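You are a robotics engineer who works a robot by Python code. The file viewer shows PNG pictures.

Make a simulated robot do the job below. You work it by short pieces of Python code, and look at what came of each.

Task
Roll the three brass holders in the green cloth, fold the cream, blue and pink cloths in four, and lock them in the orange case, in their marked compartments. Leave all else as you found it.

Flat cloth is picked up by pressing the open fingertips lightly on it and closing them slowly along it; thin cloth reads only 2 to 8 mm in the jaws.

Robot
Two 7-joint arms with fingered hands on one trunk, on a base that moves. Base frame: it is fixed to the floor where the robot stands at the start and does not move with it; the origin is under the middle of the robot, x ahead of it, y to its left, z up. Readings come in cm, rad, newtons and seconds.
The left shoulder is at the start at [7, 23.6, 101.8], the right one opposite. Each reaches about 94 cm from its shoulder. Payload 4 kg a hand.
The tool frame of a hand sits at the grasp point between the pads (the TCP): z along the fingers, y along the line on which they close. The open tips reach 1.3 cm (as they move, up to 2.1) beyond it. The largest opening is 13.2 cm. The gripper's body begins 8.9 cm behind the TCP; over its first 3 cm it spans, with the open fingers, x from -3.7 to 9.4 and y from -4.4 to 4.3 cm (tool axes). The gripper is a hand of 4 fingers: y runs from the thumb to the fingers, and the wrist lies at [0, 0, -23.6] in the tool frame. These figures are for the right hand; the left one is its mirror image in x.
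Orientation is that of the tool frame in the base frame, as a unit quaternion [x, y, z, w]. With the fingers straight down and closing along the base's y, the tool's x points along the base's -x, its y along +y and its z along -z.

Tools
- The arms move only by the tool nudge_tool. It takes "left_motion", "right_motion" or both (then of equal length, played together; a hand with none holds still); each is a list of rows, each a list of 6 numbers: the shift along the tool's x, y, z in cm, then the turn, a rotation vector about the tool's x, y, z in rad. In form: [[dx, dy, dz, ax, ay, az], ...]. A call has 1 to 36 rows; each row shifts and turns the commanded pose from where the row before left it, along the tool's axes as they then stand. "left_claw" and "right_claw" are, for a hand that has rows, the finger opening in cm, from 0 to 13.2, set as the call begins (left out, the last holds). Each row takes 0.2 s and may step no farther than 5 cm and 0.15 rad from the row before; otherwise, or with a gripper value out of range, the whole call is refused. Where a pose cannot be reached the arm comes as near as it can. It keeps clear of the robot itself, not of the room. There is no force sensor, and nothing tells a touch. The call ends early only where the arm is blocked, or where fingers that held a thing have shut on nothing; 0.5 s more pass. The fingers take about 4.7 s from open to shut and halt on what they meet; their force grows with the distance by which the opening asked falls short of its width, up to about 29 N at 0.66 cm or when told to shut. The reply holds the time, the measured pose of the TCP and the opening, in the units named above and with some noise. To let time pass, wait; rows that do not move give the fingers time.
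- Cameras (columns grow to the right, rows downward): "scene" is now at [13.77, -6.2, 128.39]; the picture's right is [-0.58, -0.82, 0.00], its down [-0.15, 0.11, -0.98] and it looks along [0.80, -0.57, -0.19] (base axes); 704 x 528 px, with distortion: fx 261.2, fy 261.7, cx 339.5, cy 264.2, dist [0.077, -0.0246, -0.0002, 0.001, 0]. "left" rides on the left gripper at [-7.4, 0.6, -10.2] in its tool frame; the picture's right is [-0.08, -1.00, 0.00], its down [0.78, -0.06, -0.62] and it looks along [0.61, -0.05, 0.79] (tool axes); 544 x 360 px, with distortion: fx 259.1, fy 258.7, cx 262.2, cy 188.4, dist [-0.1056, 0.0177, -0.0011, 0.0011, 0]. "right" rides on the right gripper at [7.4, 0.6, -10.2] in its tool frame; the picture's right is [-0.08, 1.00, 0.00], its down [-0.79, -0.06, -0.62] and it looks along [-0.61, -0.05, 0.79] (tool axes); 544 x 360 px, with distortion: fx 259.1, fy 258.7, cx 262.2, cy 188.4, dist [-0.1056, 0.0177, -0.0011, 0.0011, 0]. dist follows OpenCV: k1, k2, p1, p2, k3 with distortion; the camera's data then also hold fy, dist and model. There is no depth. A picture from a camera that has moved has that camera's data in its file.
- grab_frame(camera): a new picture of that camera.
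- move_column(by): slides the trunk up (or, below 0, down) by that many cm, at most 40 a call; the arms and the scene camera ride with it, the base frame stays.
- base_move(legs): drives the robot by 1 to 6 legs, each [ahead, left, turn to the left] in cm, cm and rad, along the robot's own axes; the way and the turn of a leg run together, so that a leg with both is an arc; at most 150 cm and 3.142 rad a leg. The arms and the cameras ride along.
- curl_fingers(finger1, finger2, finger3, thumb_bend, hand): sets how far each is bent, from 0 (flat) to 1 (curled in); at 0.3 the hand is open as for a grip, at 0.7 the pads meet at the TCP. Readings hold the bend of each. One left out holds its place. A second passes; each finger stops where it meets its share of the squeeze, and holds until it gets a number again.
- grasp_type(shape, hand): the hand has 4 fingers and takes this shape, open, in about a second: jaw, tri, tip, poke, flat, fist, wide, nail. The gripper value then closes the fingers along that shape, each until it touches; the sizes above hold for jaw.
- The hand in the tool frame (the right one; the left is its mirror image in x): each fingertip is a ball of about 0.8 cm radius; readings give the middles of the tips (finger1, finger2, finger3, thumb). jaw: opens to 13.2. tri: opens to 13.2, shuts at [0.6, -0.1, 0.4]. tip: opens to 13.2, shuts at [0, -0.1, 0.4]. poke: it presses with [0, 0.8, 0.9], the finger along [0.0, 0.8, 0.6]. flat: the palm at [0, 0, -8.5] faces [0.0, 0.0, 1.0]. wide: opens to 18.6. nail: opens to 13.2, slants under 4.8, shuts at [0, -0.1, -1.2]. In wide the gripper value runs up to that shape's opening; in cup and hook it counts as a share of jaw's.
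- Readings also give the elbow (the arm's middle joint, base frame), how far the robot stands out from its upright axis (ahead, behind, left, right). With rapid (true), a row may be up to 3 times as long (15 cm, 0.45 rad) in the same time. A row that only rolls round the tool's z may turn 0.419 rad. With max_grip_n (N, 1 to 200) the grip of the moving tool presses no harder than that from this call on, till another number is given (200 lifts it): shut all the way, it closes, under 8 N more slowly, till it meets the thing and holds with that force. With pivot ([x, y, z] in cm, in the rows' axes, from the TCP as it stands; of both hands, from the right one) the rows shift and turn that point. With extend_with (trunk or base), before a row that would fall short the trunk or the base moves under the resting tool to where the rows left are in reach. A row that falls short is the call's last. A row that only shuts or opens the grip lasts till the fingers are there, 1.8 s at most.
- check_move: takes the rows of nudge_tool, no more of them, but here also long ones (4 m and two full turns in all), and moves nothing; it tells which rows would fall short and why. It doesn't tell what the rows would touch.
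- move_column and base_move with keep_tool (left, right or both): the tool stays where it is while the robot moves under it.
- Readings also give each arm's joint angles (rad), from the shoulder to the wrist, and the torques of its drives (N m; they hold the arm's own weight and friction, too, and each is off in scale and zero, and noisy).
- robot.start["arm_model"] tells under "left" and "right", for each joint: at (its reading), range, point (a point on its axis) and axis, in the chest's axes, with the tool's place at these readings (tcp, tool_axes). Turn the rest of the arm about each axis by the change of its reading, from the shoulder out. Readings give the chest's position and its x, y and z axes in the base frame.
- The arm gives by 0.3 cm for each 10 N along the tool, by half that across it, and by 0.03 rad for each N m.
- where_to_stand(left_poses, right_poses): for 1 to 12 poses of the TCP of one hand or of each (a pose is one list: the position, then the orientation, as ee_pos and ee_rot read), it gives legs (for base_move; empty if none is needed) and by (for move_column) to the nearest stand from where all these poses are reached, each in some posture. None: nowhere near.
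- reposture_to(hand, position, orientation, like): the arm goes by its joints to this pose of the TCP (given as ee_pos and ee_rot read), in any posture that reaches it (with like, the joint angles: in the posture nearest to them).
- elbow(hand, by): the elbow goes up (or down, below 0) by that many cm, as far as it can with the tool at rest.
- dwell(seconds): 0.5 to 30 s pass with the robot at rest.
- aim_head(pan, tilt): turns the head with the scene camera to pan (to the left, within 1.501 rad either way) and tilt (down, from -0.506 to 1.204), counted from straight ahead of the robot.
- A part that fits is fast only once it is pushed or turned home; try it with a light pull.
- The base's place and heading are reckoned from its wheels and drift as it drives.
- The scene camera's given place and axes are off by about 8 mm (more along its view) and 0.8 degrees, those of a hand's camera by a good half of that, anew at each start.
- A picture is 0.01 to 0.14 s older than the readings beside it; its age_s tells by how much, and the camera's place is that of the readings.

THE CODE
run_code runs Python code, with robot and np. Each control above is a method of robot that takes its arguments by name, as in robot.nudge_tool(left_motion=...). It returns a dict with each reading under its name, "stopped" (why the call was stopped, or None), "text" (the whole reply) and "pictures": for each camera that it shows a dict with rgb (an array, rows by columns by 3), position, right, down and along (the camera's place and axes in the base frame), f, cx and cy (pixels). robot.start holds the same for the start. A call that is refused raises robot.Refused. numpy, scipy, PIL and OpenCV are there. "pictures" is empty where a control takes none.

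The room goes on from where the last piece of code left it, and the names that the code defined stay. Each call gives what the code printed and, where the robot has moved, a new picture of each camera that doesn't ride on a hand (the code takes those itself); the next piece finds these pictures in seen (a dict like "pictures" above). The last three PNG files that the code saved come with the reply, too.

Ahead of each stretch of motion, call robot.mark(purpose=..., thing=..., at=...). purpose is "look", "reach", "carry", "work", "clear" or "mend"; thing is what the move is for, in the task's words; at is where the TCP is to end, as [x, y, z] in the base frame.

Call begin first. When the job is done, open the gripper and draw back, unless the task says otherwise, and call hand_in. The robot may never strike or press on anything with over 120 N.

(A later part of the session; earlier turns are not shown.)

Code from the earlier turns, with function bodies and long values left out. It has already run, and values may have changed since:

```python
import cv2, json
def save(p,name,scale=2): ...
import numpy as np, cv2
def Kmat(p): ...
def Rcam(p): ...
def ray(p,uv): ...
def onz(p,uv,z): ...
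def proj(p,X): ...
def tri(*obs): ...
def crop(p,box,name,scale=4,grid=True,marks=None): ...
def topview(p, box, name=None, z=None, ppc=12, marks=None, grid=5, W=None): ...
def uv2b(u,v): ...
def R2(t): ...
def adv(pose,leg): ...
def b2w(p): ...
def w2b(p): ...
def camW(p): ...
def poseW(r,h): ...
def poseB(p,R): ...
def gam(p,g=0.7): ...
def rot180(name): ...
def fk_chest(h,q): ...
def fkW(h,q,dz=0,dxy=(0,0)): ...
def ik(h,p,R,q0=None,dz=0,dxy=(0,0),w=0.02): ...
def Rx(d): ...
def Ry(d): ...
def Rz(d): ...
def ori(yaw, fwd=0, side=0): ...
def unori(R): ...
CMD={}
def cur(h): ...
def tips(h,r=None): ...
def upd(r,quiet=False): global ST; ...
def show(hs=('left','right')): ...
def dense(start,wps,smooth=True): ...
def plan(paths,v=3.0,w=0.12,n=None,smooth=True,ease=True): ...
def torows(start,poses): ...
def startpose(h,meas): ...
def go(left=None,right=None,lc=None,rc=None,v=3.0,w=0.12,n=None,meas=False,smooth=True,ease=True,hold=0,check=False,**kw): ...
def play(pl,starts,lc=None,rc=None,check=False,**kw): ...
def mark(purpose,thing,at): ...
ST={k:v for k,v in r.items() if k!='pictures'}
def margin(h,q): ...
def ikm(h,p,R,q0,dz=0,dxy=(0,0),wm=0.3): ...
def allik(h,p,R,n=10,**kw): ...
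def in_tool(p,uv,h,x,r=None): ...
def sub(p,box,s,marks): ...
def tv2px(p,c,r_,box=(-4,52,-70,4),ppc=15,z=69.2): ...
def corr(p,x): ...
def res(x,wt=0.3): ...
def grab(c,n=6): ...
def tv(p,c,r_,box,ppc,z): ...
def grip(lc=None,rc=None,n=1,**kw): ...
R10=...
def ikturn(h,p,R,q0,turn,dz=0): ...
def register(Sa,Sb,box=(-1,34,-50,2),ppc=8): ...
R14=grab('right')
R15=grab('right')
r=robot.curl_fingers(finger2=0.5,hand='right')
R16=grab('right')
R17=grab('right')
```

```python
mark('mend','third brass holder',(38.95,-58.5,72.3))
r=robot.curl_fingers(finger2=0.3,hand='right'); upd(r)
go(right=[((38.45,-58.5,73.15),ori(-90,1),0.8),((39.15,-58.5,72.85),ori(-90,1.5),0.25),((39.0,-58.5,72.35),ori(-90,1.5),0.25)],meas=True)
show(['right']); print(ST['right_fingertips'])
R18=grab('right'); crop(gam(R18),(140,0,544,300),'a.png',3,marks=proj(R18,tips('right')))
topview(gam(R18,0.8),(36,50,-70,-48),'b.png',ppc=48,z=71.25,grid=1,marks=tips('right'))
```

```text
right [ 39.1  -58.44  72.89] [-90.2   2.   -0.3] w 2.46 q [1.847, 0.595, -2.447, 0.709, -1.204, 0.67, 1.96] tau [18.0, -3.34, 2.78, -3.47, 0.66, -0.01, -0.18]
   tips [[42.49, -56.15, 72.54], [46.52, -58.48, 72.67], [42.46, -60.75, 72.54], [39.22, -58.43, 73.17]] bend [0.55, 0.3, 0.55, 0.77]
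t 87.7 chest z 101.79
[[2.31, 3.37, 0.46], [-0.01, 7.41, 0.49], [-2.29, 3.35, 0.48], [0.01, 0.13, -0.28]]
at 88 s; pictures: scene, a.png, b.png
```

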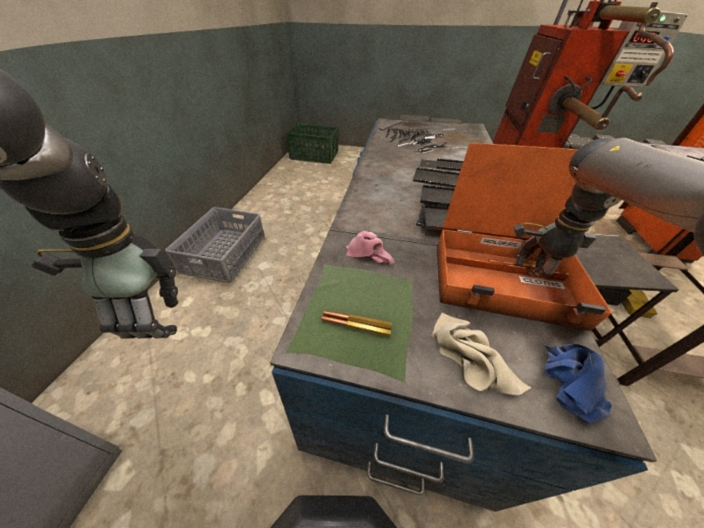

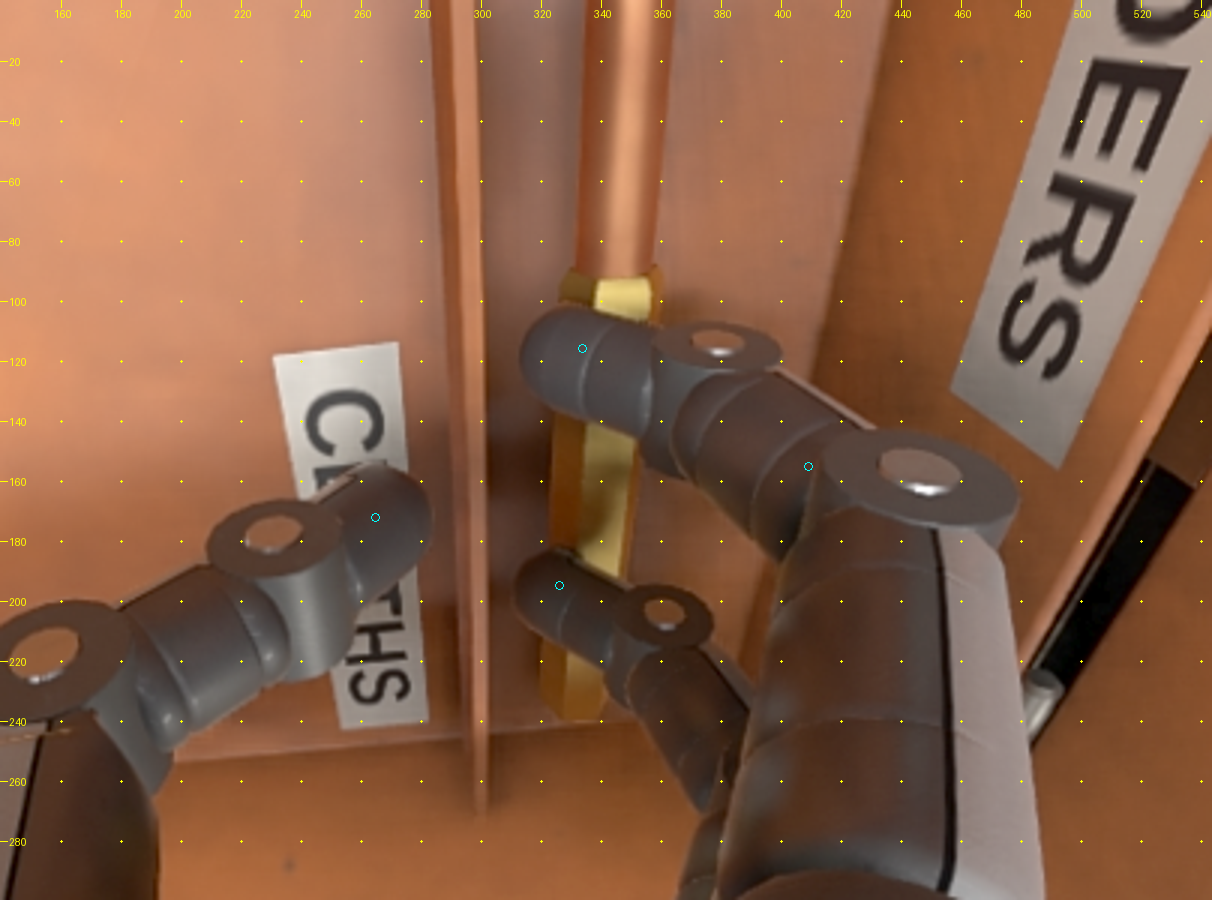

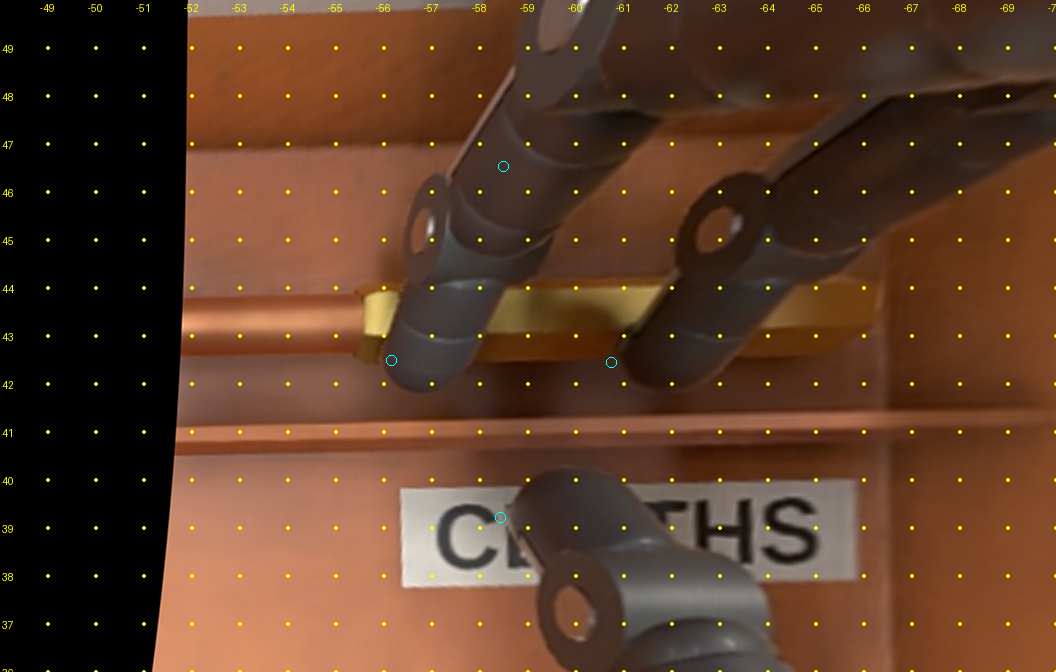

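```python
RS=ori(-41,3,-8)
def at(P,loc,R): return np.array(P,float)-R@np.array(loc,float)
f2=(0,4.3,0.55)
path=[((38.9,-58.6,75.2),ori(-88,2),1.0),(at((41.95,-58.8,75.0),f2,RS),RS,1.5)]
r=go(right=path+[(at((42.5,-58.8,71.3),f2,RS),RS)],check=True)
mark('mend','third brass holder',at((42.2,-58.8,71.4),f2,RS))
if 'every row' in r['text']:
    go(right=path)
    r=robot.curl_fingers(finger1=0.76,finger2=0.49,finger3=0.3,hand='right'); upd(r)
show(['right']); print(ST['right_fingertips'])
R19=grab('right'); crop(gam(R19),(0,0,544,360),'a.png',2.2,marks=proj(R19,tips('right')))
topview(gam(R19,0.8),(36,50,-70,-48),'b.png',ppc=48,z=71.25,grid=1,marks=tips('right'))
```

```text
13 rows: every row is in reach
right fingertips at the last pose, as now bent (base frame): [[109.9, -23.5, 71.3], [110.2, -18.8, 71.2], [114.0, -21.6, 71.8], [113.2, -25.4, 72.4]]
right [ 39.07 -61.94  75.89] [-40.8   2.7  -8.3] w 0.9 q [1.944, 0.578, -2.587, 0.777, -1.204, 0.63, 1.121] tau [22.38, -4.27, 3.32, -4.91, 0.0, -0.17, -0.06]
   tips [[37.81, -59.93, 75.62], [42.85, -57.77, 74.66], [44.57, -59.22, 75.08], [39.13, -61.8, 76.16]] bend [0.72, 0.4, 0.4, 0.77]
t 91.5 chest z 101.8
[[2.28, 0.72, -0.08], [-0.03, 5.71, 0.79], [-2.31, 5.7, 0.67], [0.01, 0.13, -0.28]]
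at 91 s; pictures: scene, a.png, b.png
```

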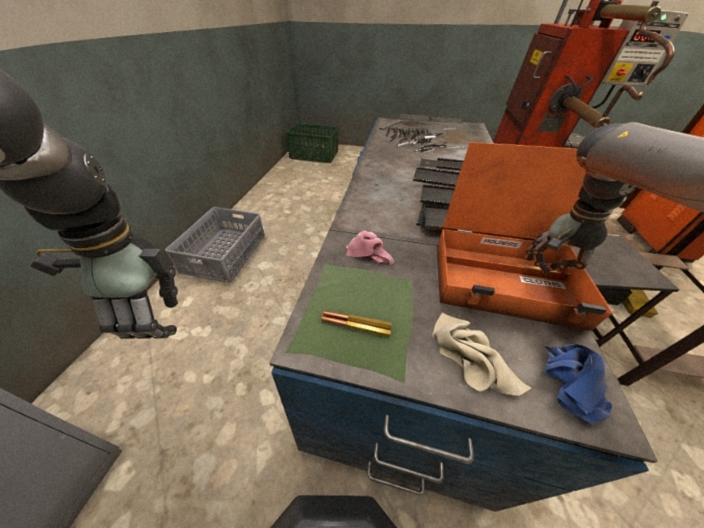

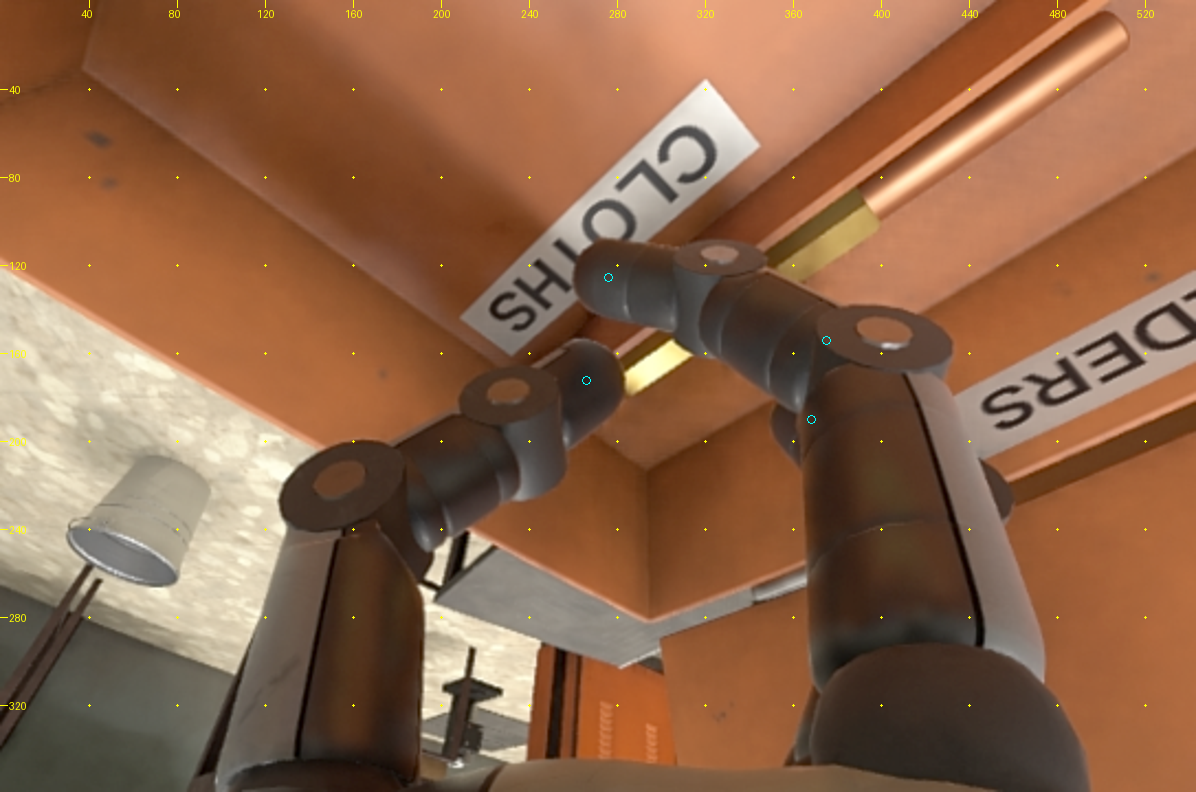

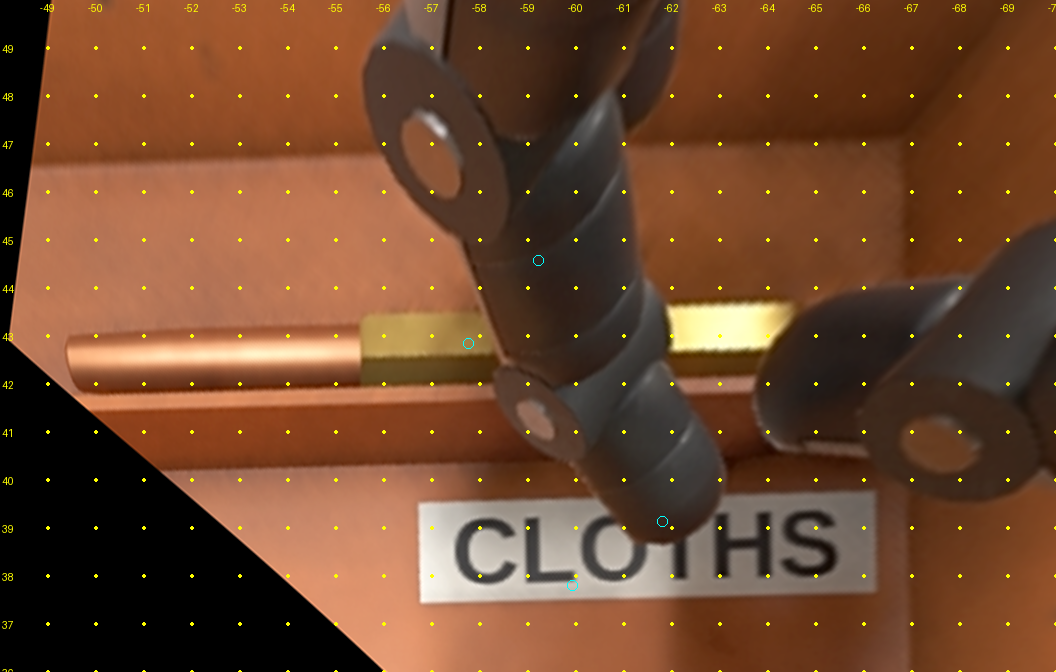

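```python
r=robot.check_move(right_motion=[[0]*6]); print(r.keys()); print(r['text'])
import re
def livetips(h):
    r=robot.check_move(**{h+'_motion':[[0]*6]})
    l=[x for x in r['text'].split('\n') if 'fingertips' in x][0]
    return np.array([b2w(x) for x in json.loads(l.split(': ')[-1])])
print(livetips('right'))
```

```text
dict_keys(['stopped', 'text', 'every row is in reach', 'right fingertips at the last pose, as now bent (base frame)', 'pictures'])
every row is in reach
right fingertips at the last pose, as now bent (base frame): [[110.7, -26.4, 75.6], [110.7, -20.9, 74.7], [112.8, -19.9, 75.1], [113.0, -25.9, 76.1]]
[[ 37.87 -59.98  75.6 ]
 [ 42.91 -57.76  74.7 ]
 [ 44.67 -59.27  75.1 ]
 [ 39.26 -61.88  76.1 ]]
at 91 s; pictures: scene
```

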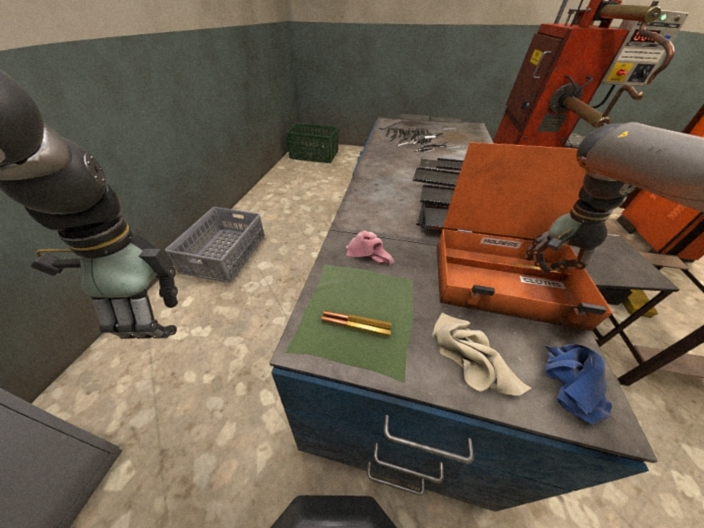

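```python
mark('mend','third brass holder',at((42.1,-58.8,73.1),f2,RS))
r=robot.curl_fingers(finger3=0.42,hand='right'); upd(r); print(ST['right_fingertips'])
RS2=ori(-41,5,-8)
go(right=[(at((41.9,-58.8,72.6),f2,RS),RS,0.7),(at((43.3,-58.8,72.65),f2,RS2),RS2,0.25)],smooth=False)
show(['right'])
R20=grab('right'); topview(gam(R20,0.8),(36,50,-70,-48),'b.png',ppc=48,z=71.25,grid=1,marks=tips('right'))
```

```text
[[2.29, -0.24, -0.19], [0.01, 4.44, 0.55], [-2.39, 5.33, 0.5], [0.01, 0.13, -0.28]]
right [ 40.52 -61.99  73.77] [-41.2   5.3  -7.5] w 0.83 q [1.838, 0.602, -2.402, 0.67, -1.241, 0.51, 1.045] tau [18.59, -3.44, 3.49, -2.23, 0.27, -0.12, -0.09]
   tips [[38.63, -60.67, 73.61], [43.4, -58.83, 73.05], [45.85, -59.57, 73.44], [40.57, -61.85, 74.04]] bend [0.76, 0.49, 0.42, 0.77]
t 94.8 chest z 101.78
at 95 s; pictures: scene, b.png
```

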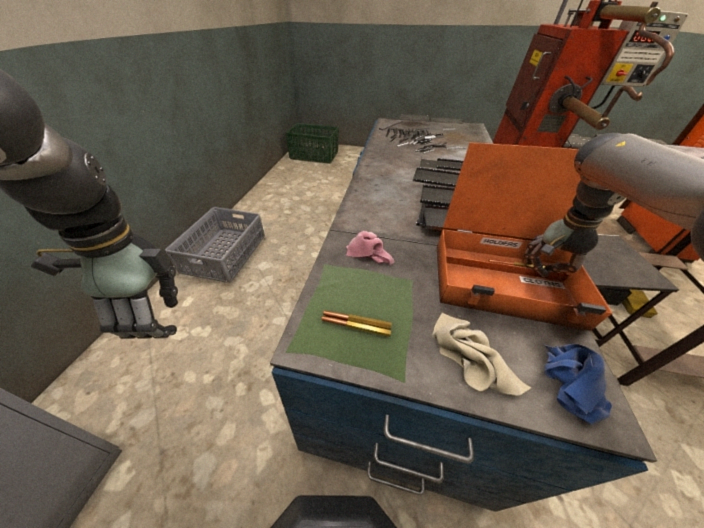

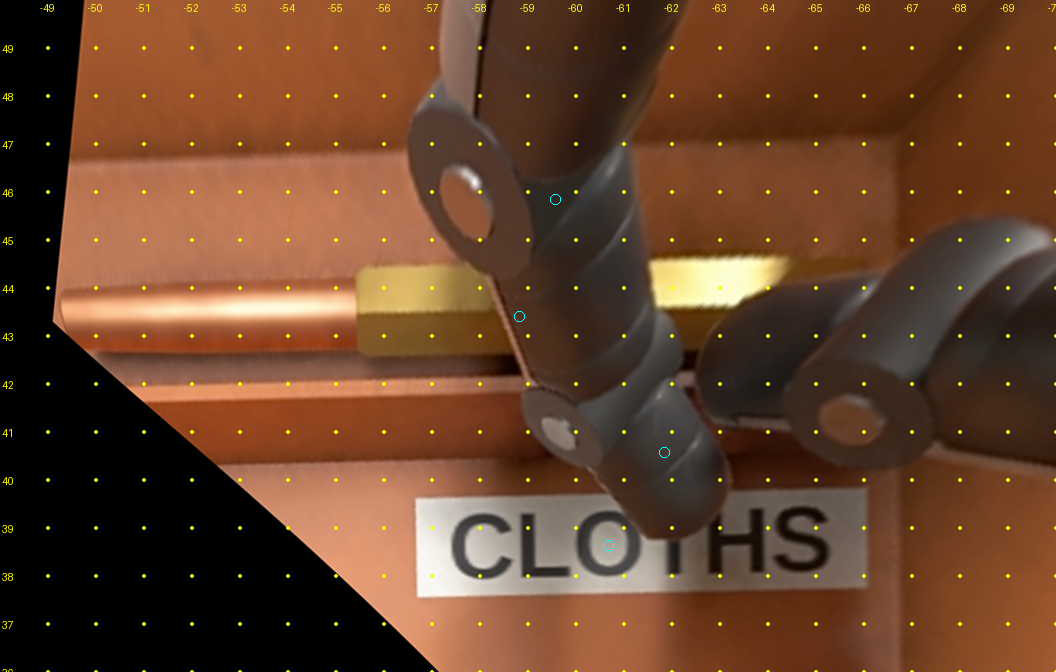

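```python
f2=(0,4.44,0.55)
mark('reach','third brass holder',at((42.1,-58.8,71.4),f2,RS))
go(right=[(at((43.3,-58.8,73.6),f2,RS2),RS2,0.5),(at((42.05,-58.8,73.5),f2,RS),RS,0.6)])
r=robot.curl_fingers(finger3=0.3,hand='right'); upd(r); print(ST['right_fingertips'])
go(right=[(at((42.05,-58.8,71.75),f2,RS),RS,0.4)],meas=True)
show(['right'])
R21=grab('right'); topview(gam(R21,0.8),(36,50,-70,-48),'b.png',ppc=48,z=71.25,grid=1,marks=tips('right'))
S=grab('scene'); crop(gam(S),(470,200,620,310),'a.png',6,marks=proj(S,tips('right')))
```

```text
[[2.29, -0.24, -0.19], [-0.01, 4.65, 0.64], [-2.3, 6.45, 0.7], [-0.01, -0.06, -0.26]]
right [ 39.12 -62.05  72.66] [-41.2   2.7  -8. ] w 0.8 q [1.829, 0.611, -2.391, 0.696, -1.274, 0.496, 1.047] tau [22.18, -3.94, 3.88, -4.22, 0.2, -0.04, -0.16]
   tips [[37.23, -60.72, 72.58], [42.22, -58.66, 71.69], [45.76, -58.1, 71.77], [39.07, -62.07, 72.92]] bend [0.76, 0.47, 0.3, 0.75]
t 99.0 chest z 101.78
at 99 s; pictures: scene, b.png, a.png
```

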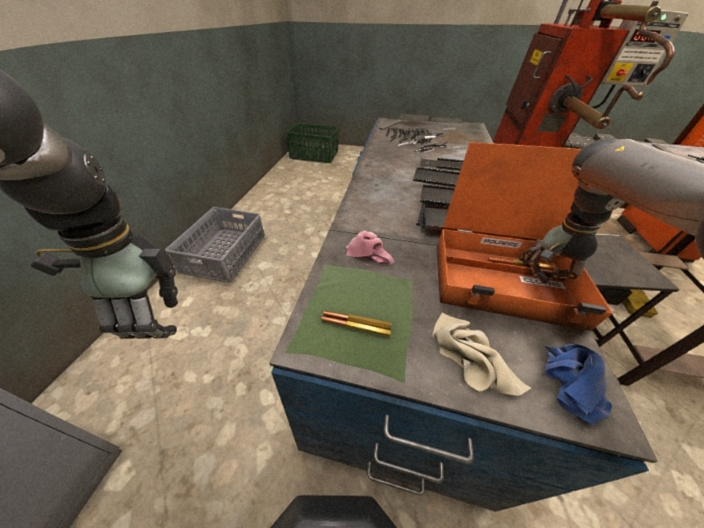

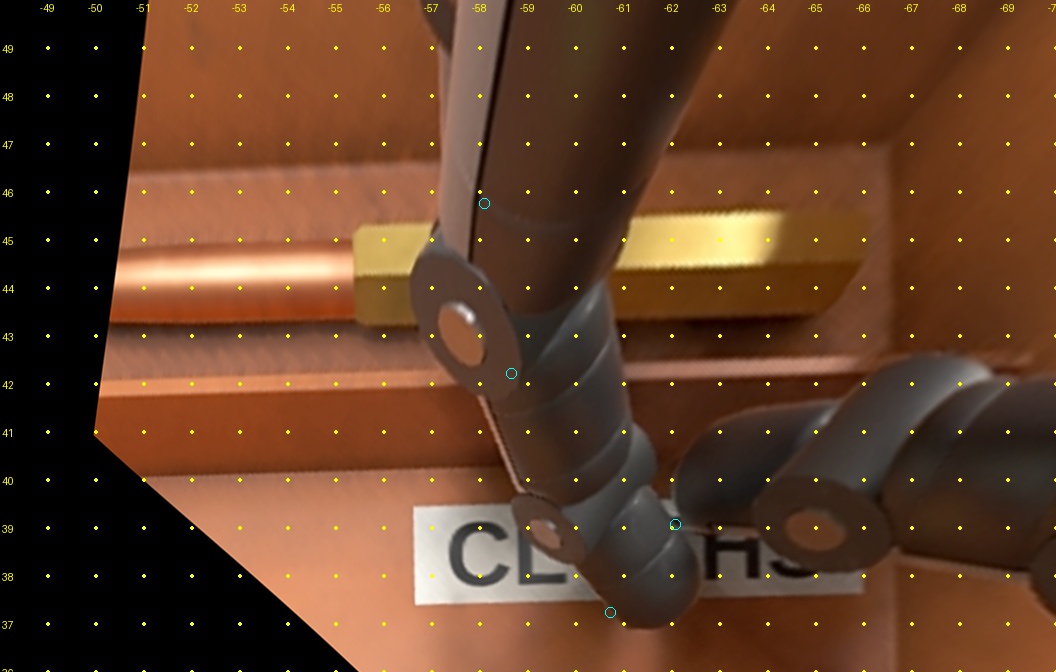

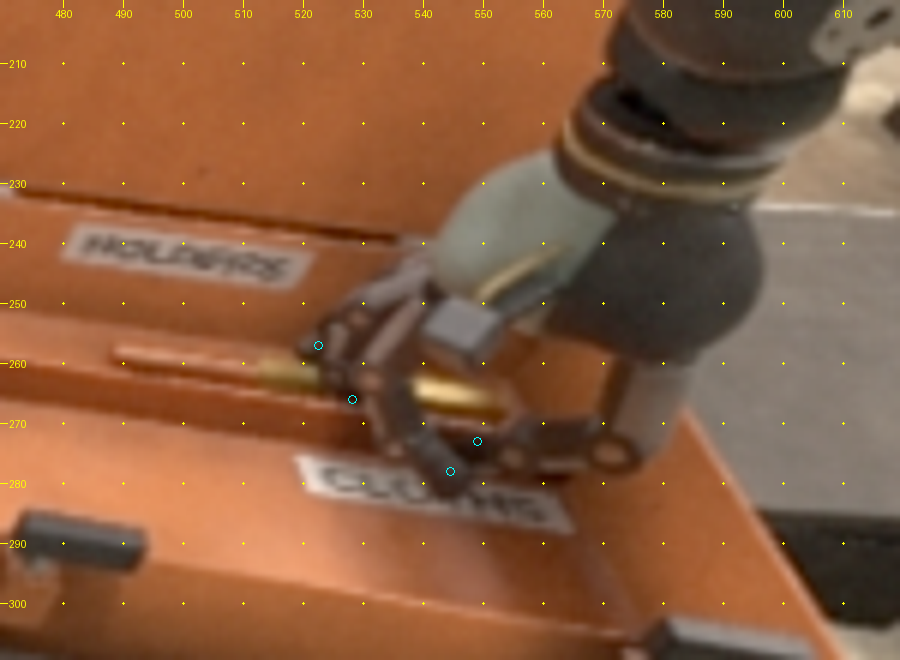

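```python
p,R=CMD['right']
go(right=[(p+[0.15,0,-0.38],R)],v=0.2)
show(['right'])
r=robot.curl_fingers(finger3=0.45,hand='right'); upd(r); print(ST['right_fingertips'])
show(['right'])
R22=grab('right'); topview(gam(R22,0.8),(36,50,-70,-48),'b.png',ppc=48,z=71.25,grid=1,marks=tips('right'))
```

```text
right [ 39.27 -62.04  72.37] [-41.2   2.8  -7.9] w 0.8 q [1.817, 0.604, -2.395, 0.677, -1.267, 0.506, 1.042] tau [22.41, -2.56, 3.8, -3.74, 0.22, -0.24, -0.1]
   tips [[37.38, -60.71, 72.28], [42.37, -58.65, 71.41], [45.91, -58.08, 71.49], [39.22, -62.06, 72.63]] bend [0.76, 0.47, 0.3, 0.75]
t 100.2 chest z 101.79
[[2.29, -0.24, -0.19], [0.08, 4.61, 0.69], [-2.29, 6.73, 0.59], [-0.01, -0.06, -0.26]]
right [ 39.26 -62.01  72.39] [-41.3   3.3  -8. ] w 0.8 q [1.822, 0.614, -2.384, 0.7, -1.264, 0.483, 1.052] tau [20.71, -2.94, 3.81, -3.14, 0.2, 0.04, -0.11]
   tips [[37.38, -60.68, 72.29], [42.28, -58.6, 71.39], [45.45, -58.53, 71.67], [39.22, -62.02, 72.65]] bend [0.76, 0.47, 0.34, 0.75]
t 101.3 chest z 101.78
at 101 s; pictures: scene, b.png
```

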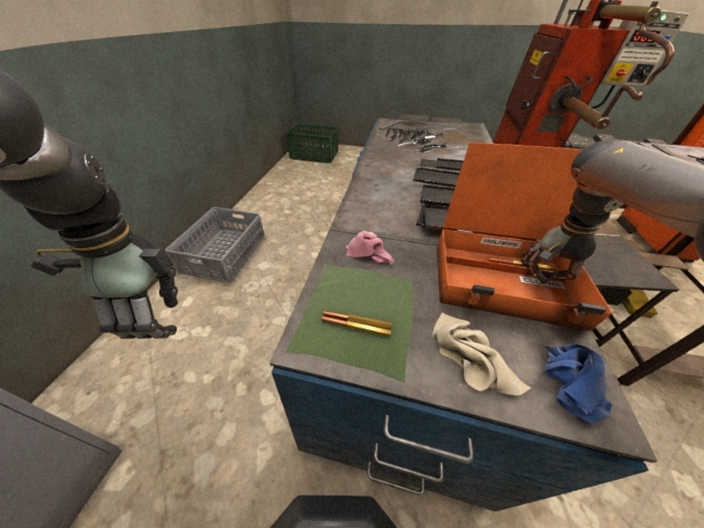

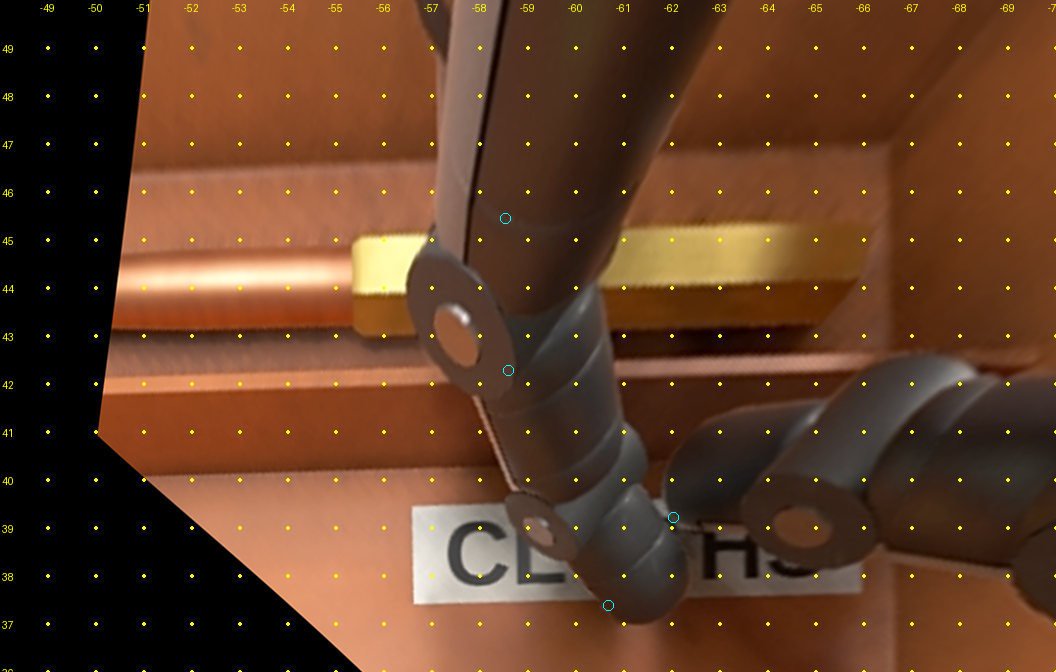

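```python
p,R=CMD['right']
mark('carry','third brass holder',p+[0,0,4])
go(right=[(p+[0,0,0.3],R,0.1),(p+[0,0,1.3],R,0.3),(p+[-0.1,0,3.6],R,0.6)])
show(['right']); print(ST['right_fingertips'])
R23=grab('right'); crop(gam(R23),(0,0,544,360),'a.png',2.2,marks=proj(R23,tips('right')))
S=grab('scene'); crop(gam(S),(470,200,620,310),'b.png',6,marks=proj(S,tips('right')))
```

```text
right [ 39.15 -61.97  75.87] [-41.3   3.   -8.3] w 0.8 q [1.88, 0.597, -2.402, 0.682, -1.33, 0.508, 1.011] tau [22.59, -3.9, 3.68, -4.87, 0.02, -0.02, -0.17]
   tips [[37.26, -60.64, 75.77], [42.45, -58.34, 74.88], [45.22, -58.68, 75.11], [39.1, -61.99, 76.13]] bend [0.76, 0.45, 0.35, 0.75]
t 104.0 chest z 101.78
[[2.29, -0.24, -0.19], [0.0, 4.97, 0.62], [-2.33, 6.52, 0.59], [-0.01, -0.06, -0.26]]
at 104 s; pictures: scene, a.png, b.png
```

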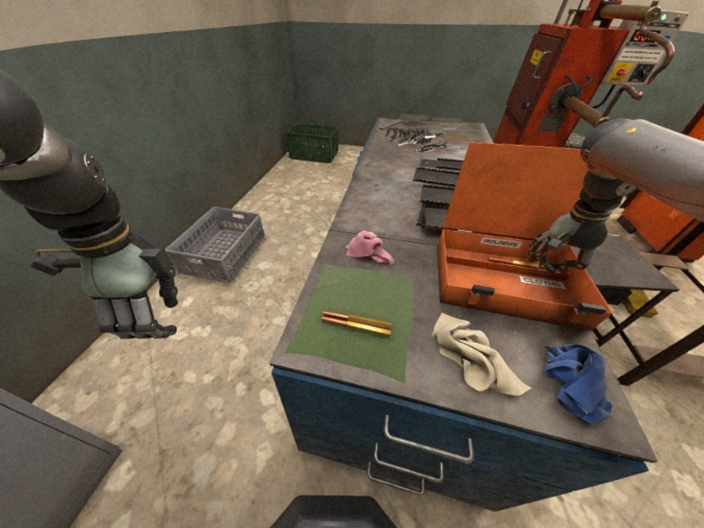

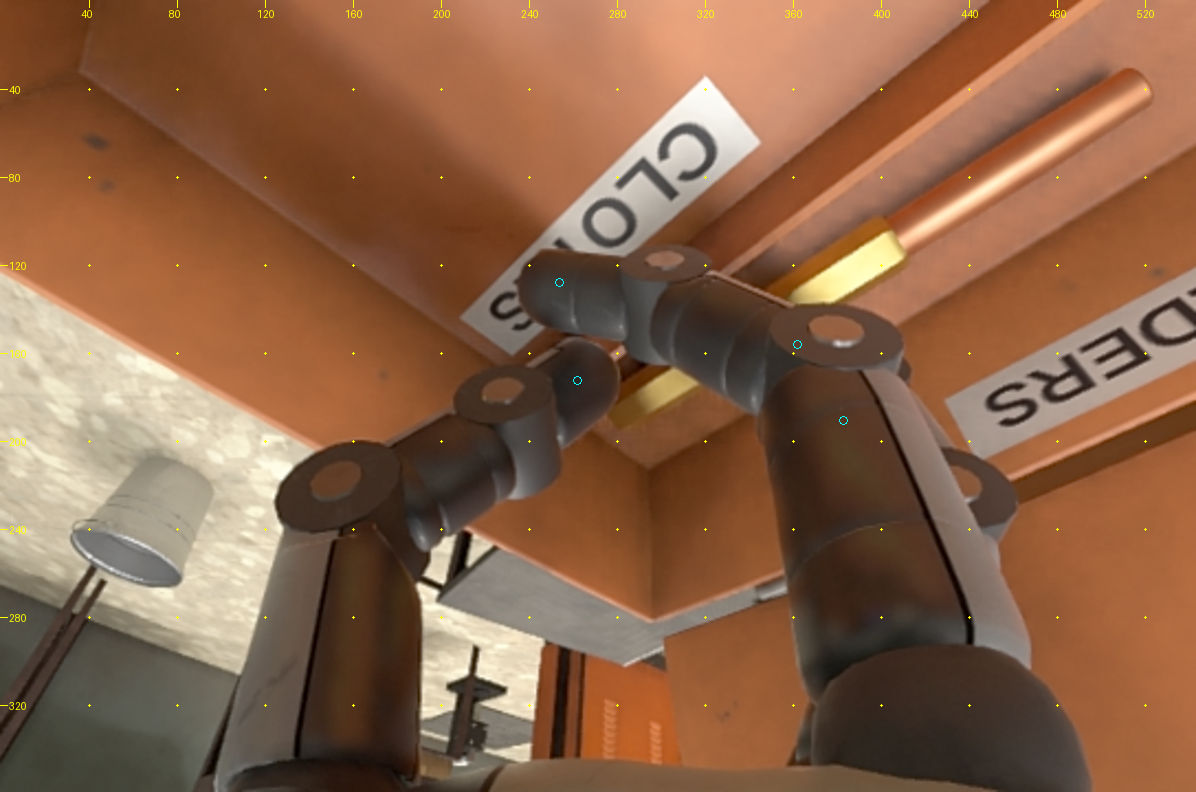

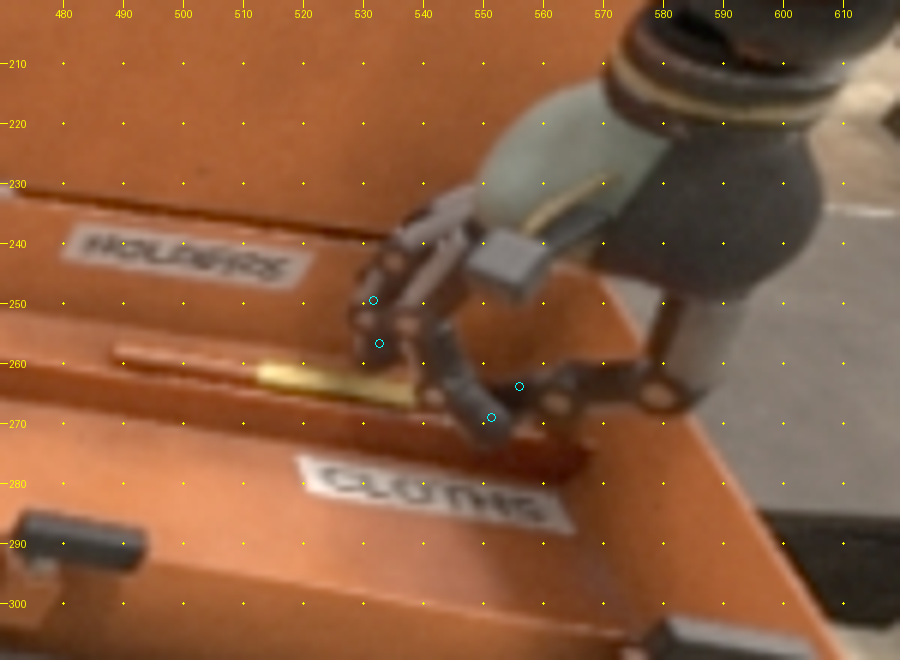

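```python
topview(gam(R23,0.8),(36,50,-70,-46),'c.png',ppc=44,z=71.3,grid=1,marks=tips('right'))
RS3=ori(-27,3,-8); f2=(0,4.97,0.62)
path=[(at((42.45,-51.6,74.4),f2,RS3),RS3,1.5)]
r=go(right=path+[(at((42.45,-51.6,71.4),f2,RS3),RS3)],check=True)
mark('mend','third brass holder',at((42.45,-51.6,71.4),f2,RS3))
if 'every row' in r['text']:
    r=robot.curl_fingers(finger3=0.3,thumb_bend=0.58,hand='right'); upd(r)
    go(right=path,meas=True)
show(['right']); print(ST['right_fingertips'])
R24=grab('right'); topview(gam(R24,0.8),(36,50,-66,-42),'b.png',ppc=44,z=71.3,grid=1,marks=tips('right'))
```

```text
7 rows: every row is in reach
right fingertips at the last pose, as now bent (base frame): [[106.2, -24.2, 72.5], [104.9, -18.8, 71.4], [105.7, -16.1, 71.6], [107.9, -22.6, 72.8]]
right [ 40.17 -55.95  75.57] [-26.9   3.1  -7.8] w 2.24 q [1.887, 0.503, -2.452, 0.728, -1.281, 0.569, 0.904] tau [22.98, -3.96, 3.27, -4.93, -0.05, -0.02, -0.11]
   tips [[38.02, -55.12, 75.53], [42.45, -51.62, 74.48], [45.54, -50.47, 74.59], [38.89, -58.74, 75.48]] bend [0.76, 0.44, 0.3, 0.57]
t 106.9 chest z 101.8
[[2.29, -0.24, -0.19], [0.0, 4.97, 0.62], [-2.25, 7.38, 0.52], [-0.08, -3.05, 0.4]]
at 107 s; pictures: scene, c.png, b.png
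```

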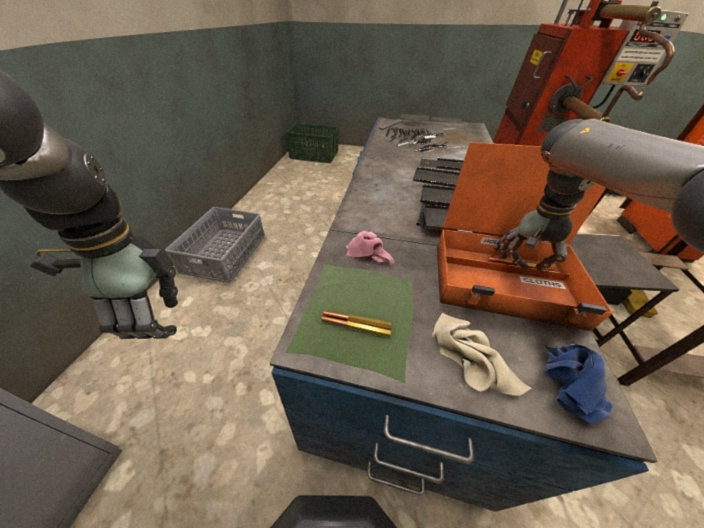

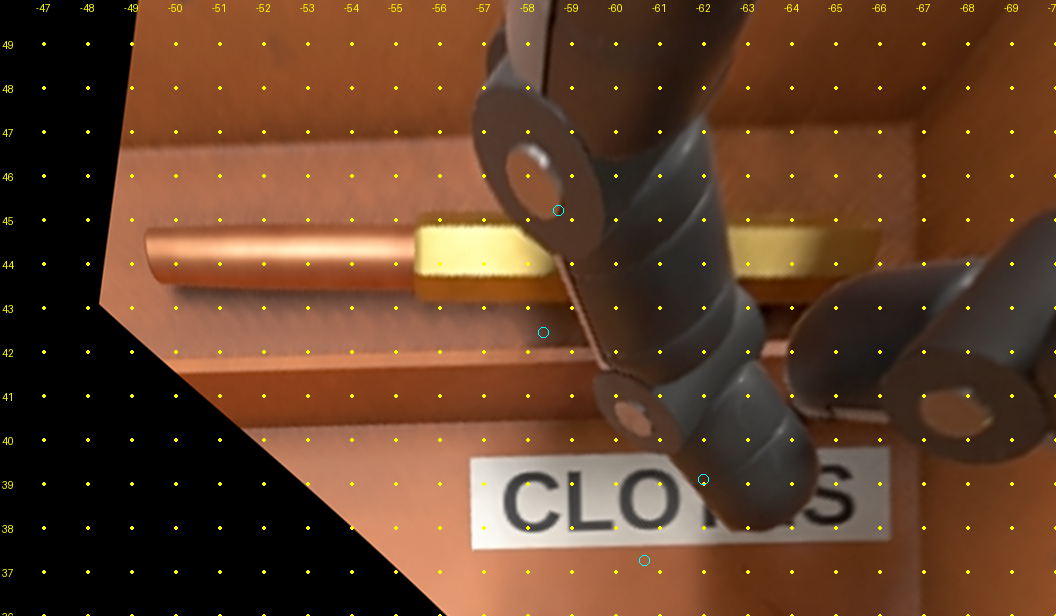

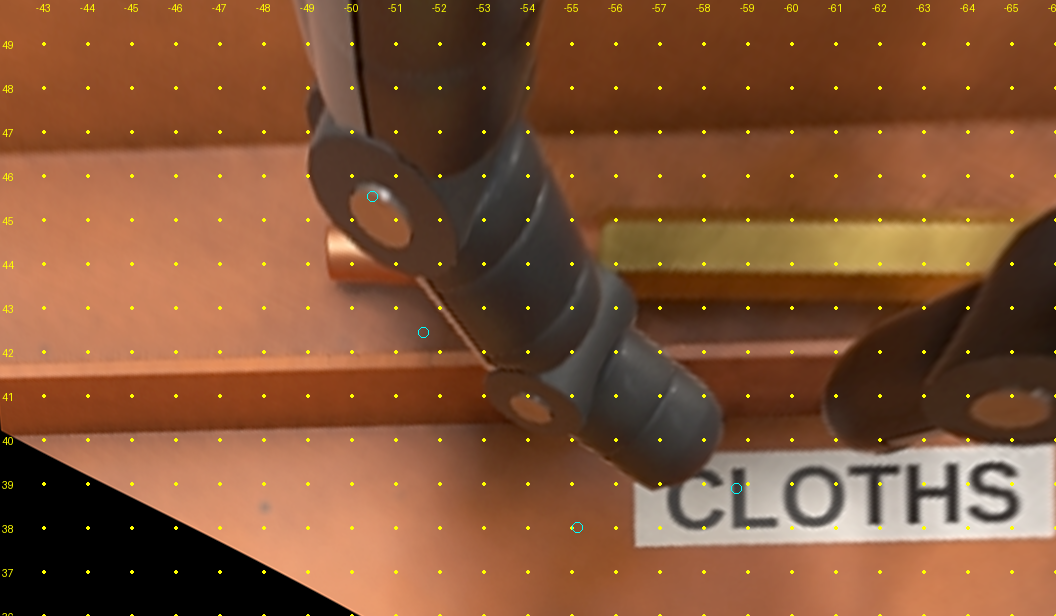

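```python
go(right=[(at((42.62,-51.75,73),f2,RS3),RS3,0.8),(at((42.62,-51.75,71.33),f2,RS3),RS3,0.4)],meas=True)
show(['right'])
r=robot.curl_fingers(finger3=0.46,hand='right'); upd(r); print(ST['right_fingertips'])
p,R=CMD['right']
go(right=[(p+[0,0,0.1],R)],n=4); print(ST['right_fingertips'])
show(['right'])
mark('carry','third brass holder',p+[0,0,3])
go(right=[(p+[0,0,0.8],R,0.25),(p+[0,-0.2,3.0],R,0.6)])
show(['right']); print(ST['right_fingertips'])
R25=grab('right'); crop(gam(R25),(0,0,544,360),'a.png',2.2,marks=proj(R25,tips('right')))
S=grab('scene'); crop(gam(S),(470,200,620,310),'b.png',6,marks=proj(S,tips('right')))
```

```text
right [ 40.32 -56.08  72.57] [-26.9   2.9  -8. ] w 2.24 q [1.824, 0.499, -2.436, 0.703, -1.241, 0.552, 0.92] tau [22.27, -2.01, 3.21, -4.38, 0.05, -0.03, -0.11]
   tips [[38.16, -55.25, 72.54], [42.63, -51.78, 71.33], [45.69, -50.61, 71.54], [39.03, -58.87, 72.49]] bend [0.76, 0.44, 0.3, 0.57]
t 109.1 chest z 101.8
[[2.29, -0.24, -0.19], [-0.06, 4.97, 0.63], [-2.32, 6.14, 0.74], [-0.08, -3.05, 0.4]]
[[2.29, -0.24, -0.19], [0.04, 4.92, 0.74], [-2.28, 5.38, 0.68], [-0.08, -3.05, 0.4]]
right [ 40.42 -55.99  72.62] [-26.9   3.   -7.8] w 2.24 q [1.824, 0.499, -2.435, 0.7, -1.239, 0.557, 0.918] tau [21.75, -1.82, 2.46, -4.25, -0.36, -0.32, -0.16]
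   tips [[38.26, -55.16, 72.59], [42.65, -51.71, 71.4], [44.92, -52.32, 71.67], [39.13, -58.78, 72.53]] bend [0.76, 0.45, 0.42, 0.57]
t 111.7 chest z 101.8
right [ 40.36 -56.22  75.51] [-26.9   2.9  -8. ] w 2.24 q [1.868, 0.485, -2.457, 0.681, -1.29, 0.585, 0.88] tau [23.22, -2.96, 2.83, -4.79, -0.1, -0.06, -0.17]
   tips [[38.2, -55.4, 75.48], [42.63, -51.86, 74.24], [44.44, -53.4, 74.48], [39.07, -59.02, 75.43]] bend [0.76, 0.43, 0.48, 0.57]
t 113.8 chest z 101.8
[[2.29, -0.24, -0.19], [0.04, 5.02, 0.76], [-2.27, 4.45, 0.83], [-0.08, -3.05, 0.4]]
at 114 s; pictures: scene, a.png, b.png
```

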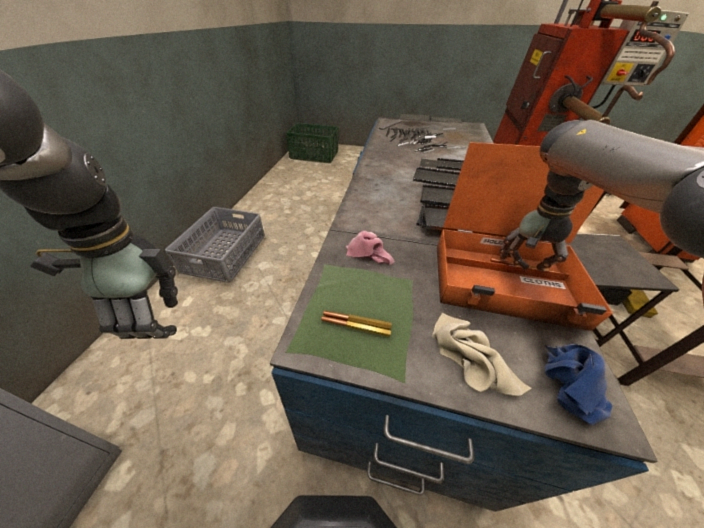

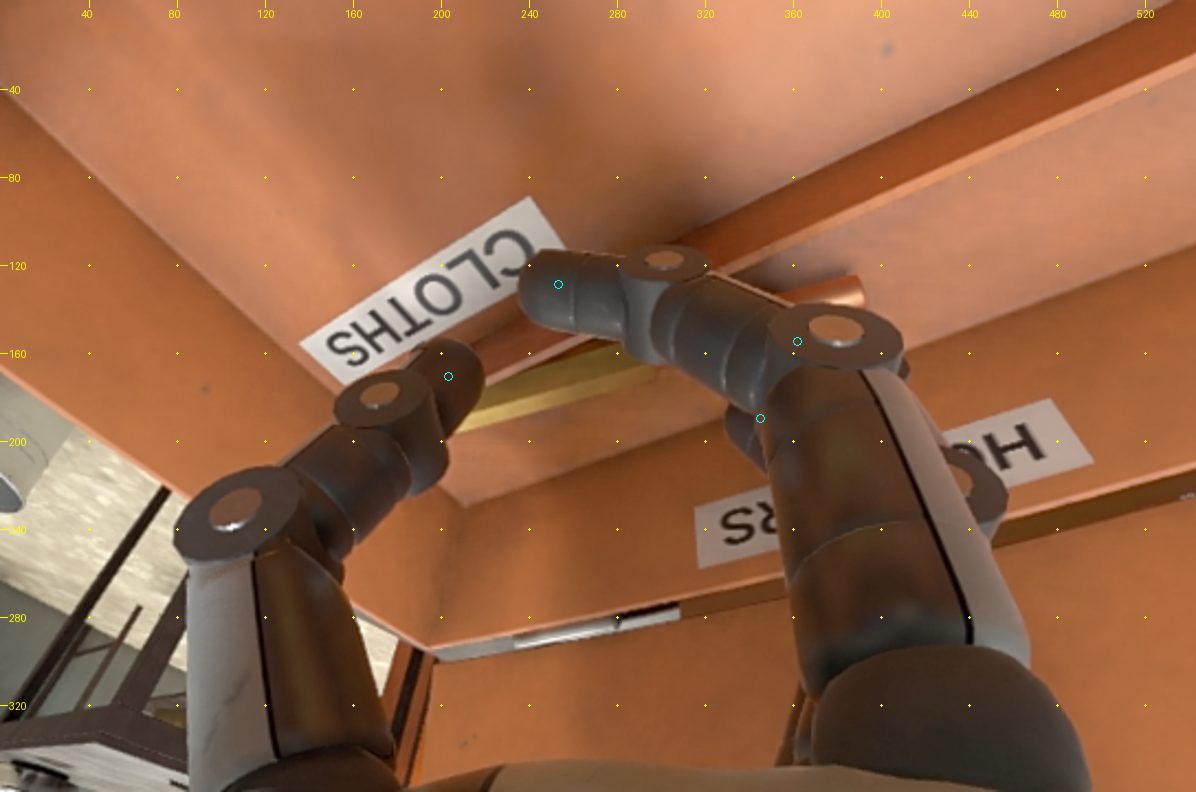

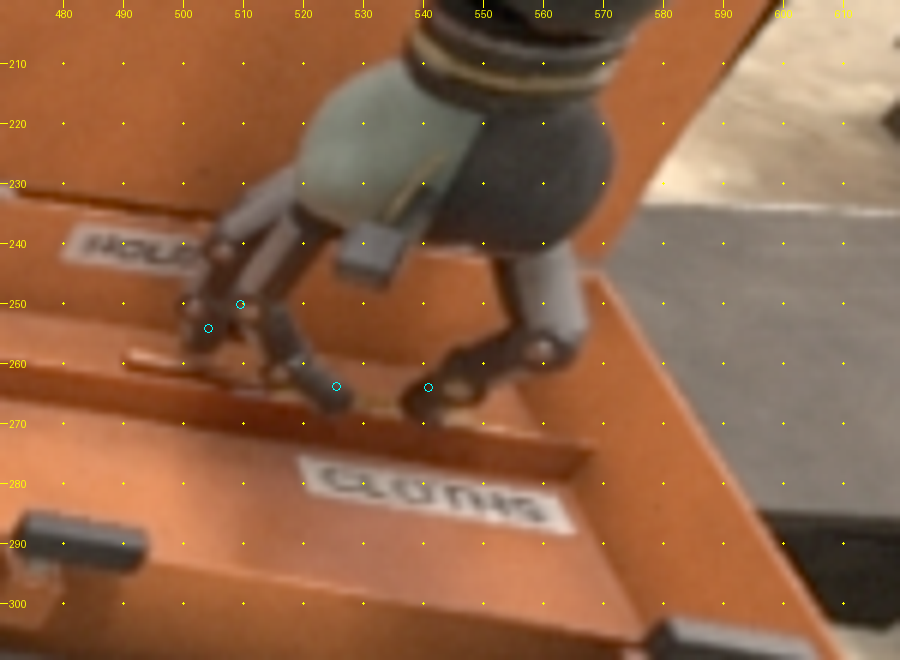

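```python
topview(gam(R25,0.8),(36,50,-68,-42),'b.png',ppc=42,z=71.1,grid=1,marks=tips('right'))
# floor height from label corners seen in several right-camera pictures
views_l={'R10':(R10,[(104.5,34.5),(153,25.5),None,None]),'R14':(R14,[None,None,(278,101),(242,104.5)]),'R15':(R15,[(286.5,249),(256.5,250.5),(278,118),(234.5,122)]),'R17':(R17,[(286.5,217),(260,219),(279.5,97.5),(243.5,101.5)]),
 'R19':(R19,[(232,160.5),(208.5,144),(344.5,65.5),(320,35.5)]),'R25':(R25,[None,(135.5,155),None,(240,88.5)])}
for i in range(4):
    ob=[(p,c[i]) for p,c in views_l.values() if c[i] is not None]
    print(i,tri(*ob))
print('14/15/17',tri((R14,(242,104.5)),(R15,(234.5,122)),(R17,(243.5,101.5))))
for k,(p,c) in views_l.items():
    for z in (70.2,70.5):
        print(k,z,[None if u is None else onz(p,u,z)[:2].round(2).tolist() for u in c])
```

```text
0 (array([ 39.94, -66.34,  70.94]), [1.8, 1.6, 0.9, 1.8])
1 (array([ 37.84, -66.36,  70.95]), [1.4, 2.1, 0.7, 2.0, 1.2])
2 (array([ 39.83, -56.79,  70.31]), [0.6, 0.8, 0.5, 0.9])
3 (array([ 37.68, -56.76,  70.56]), [1.1, 1.8, 0.9, 2.1, 2.7])
14/15/17 (array([ 37.53, -57.17,  69.39]), [0.5, 0.1, 0.5])
R10 70.2 [[40.4, -66.24], [38.17, -66.29], None, None]
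R10 70.5 [[40.23, -66.26], [38.05, -66.3], None, None]
R14 70.2 [None, None, [39.81, -56.81], [37.61, -56.84]]
R14 70.5 [None, None, [39.79, -56.7], [37.63, -56.73]]
R15 70.2 [[40.03, -67.12], [37.79, -67.09], [39.83, -56.8], [37.64, -56.82]]
R15 70.5 [[40.02, -66.74], [37.83, -66.7], [39.81, -56.67], [37.68, -56.69]]
R17 70.2 [[40.02, -67.17], [37.75, -67.18], [39.83, -56.86], [37.6, -56.92]]
R17 70.5 [[40.0, -66.87], [37.77, -66.88], [39.82, -56.76], [37.63, -56.82]]
R19 70.2 [[40.17, -66.97], [37.97, -67.05], [39.91, -56.84], [37.71, -56.88]]
R19 70.5 [[40.03, -66.75], [37.89, -66.82], [39.79, -56.81], [37.63, -56.85]]
R25 70.2 [None, [38.16, -67.22], None, [37.93, -56.94]]
R25 70.5 [None, [38.07, -66.89], None, [37.85, -56.82]]
at 114 s; pictures: b.png
```

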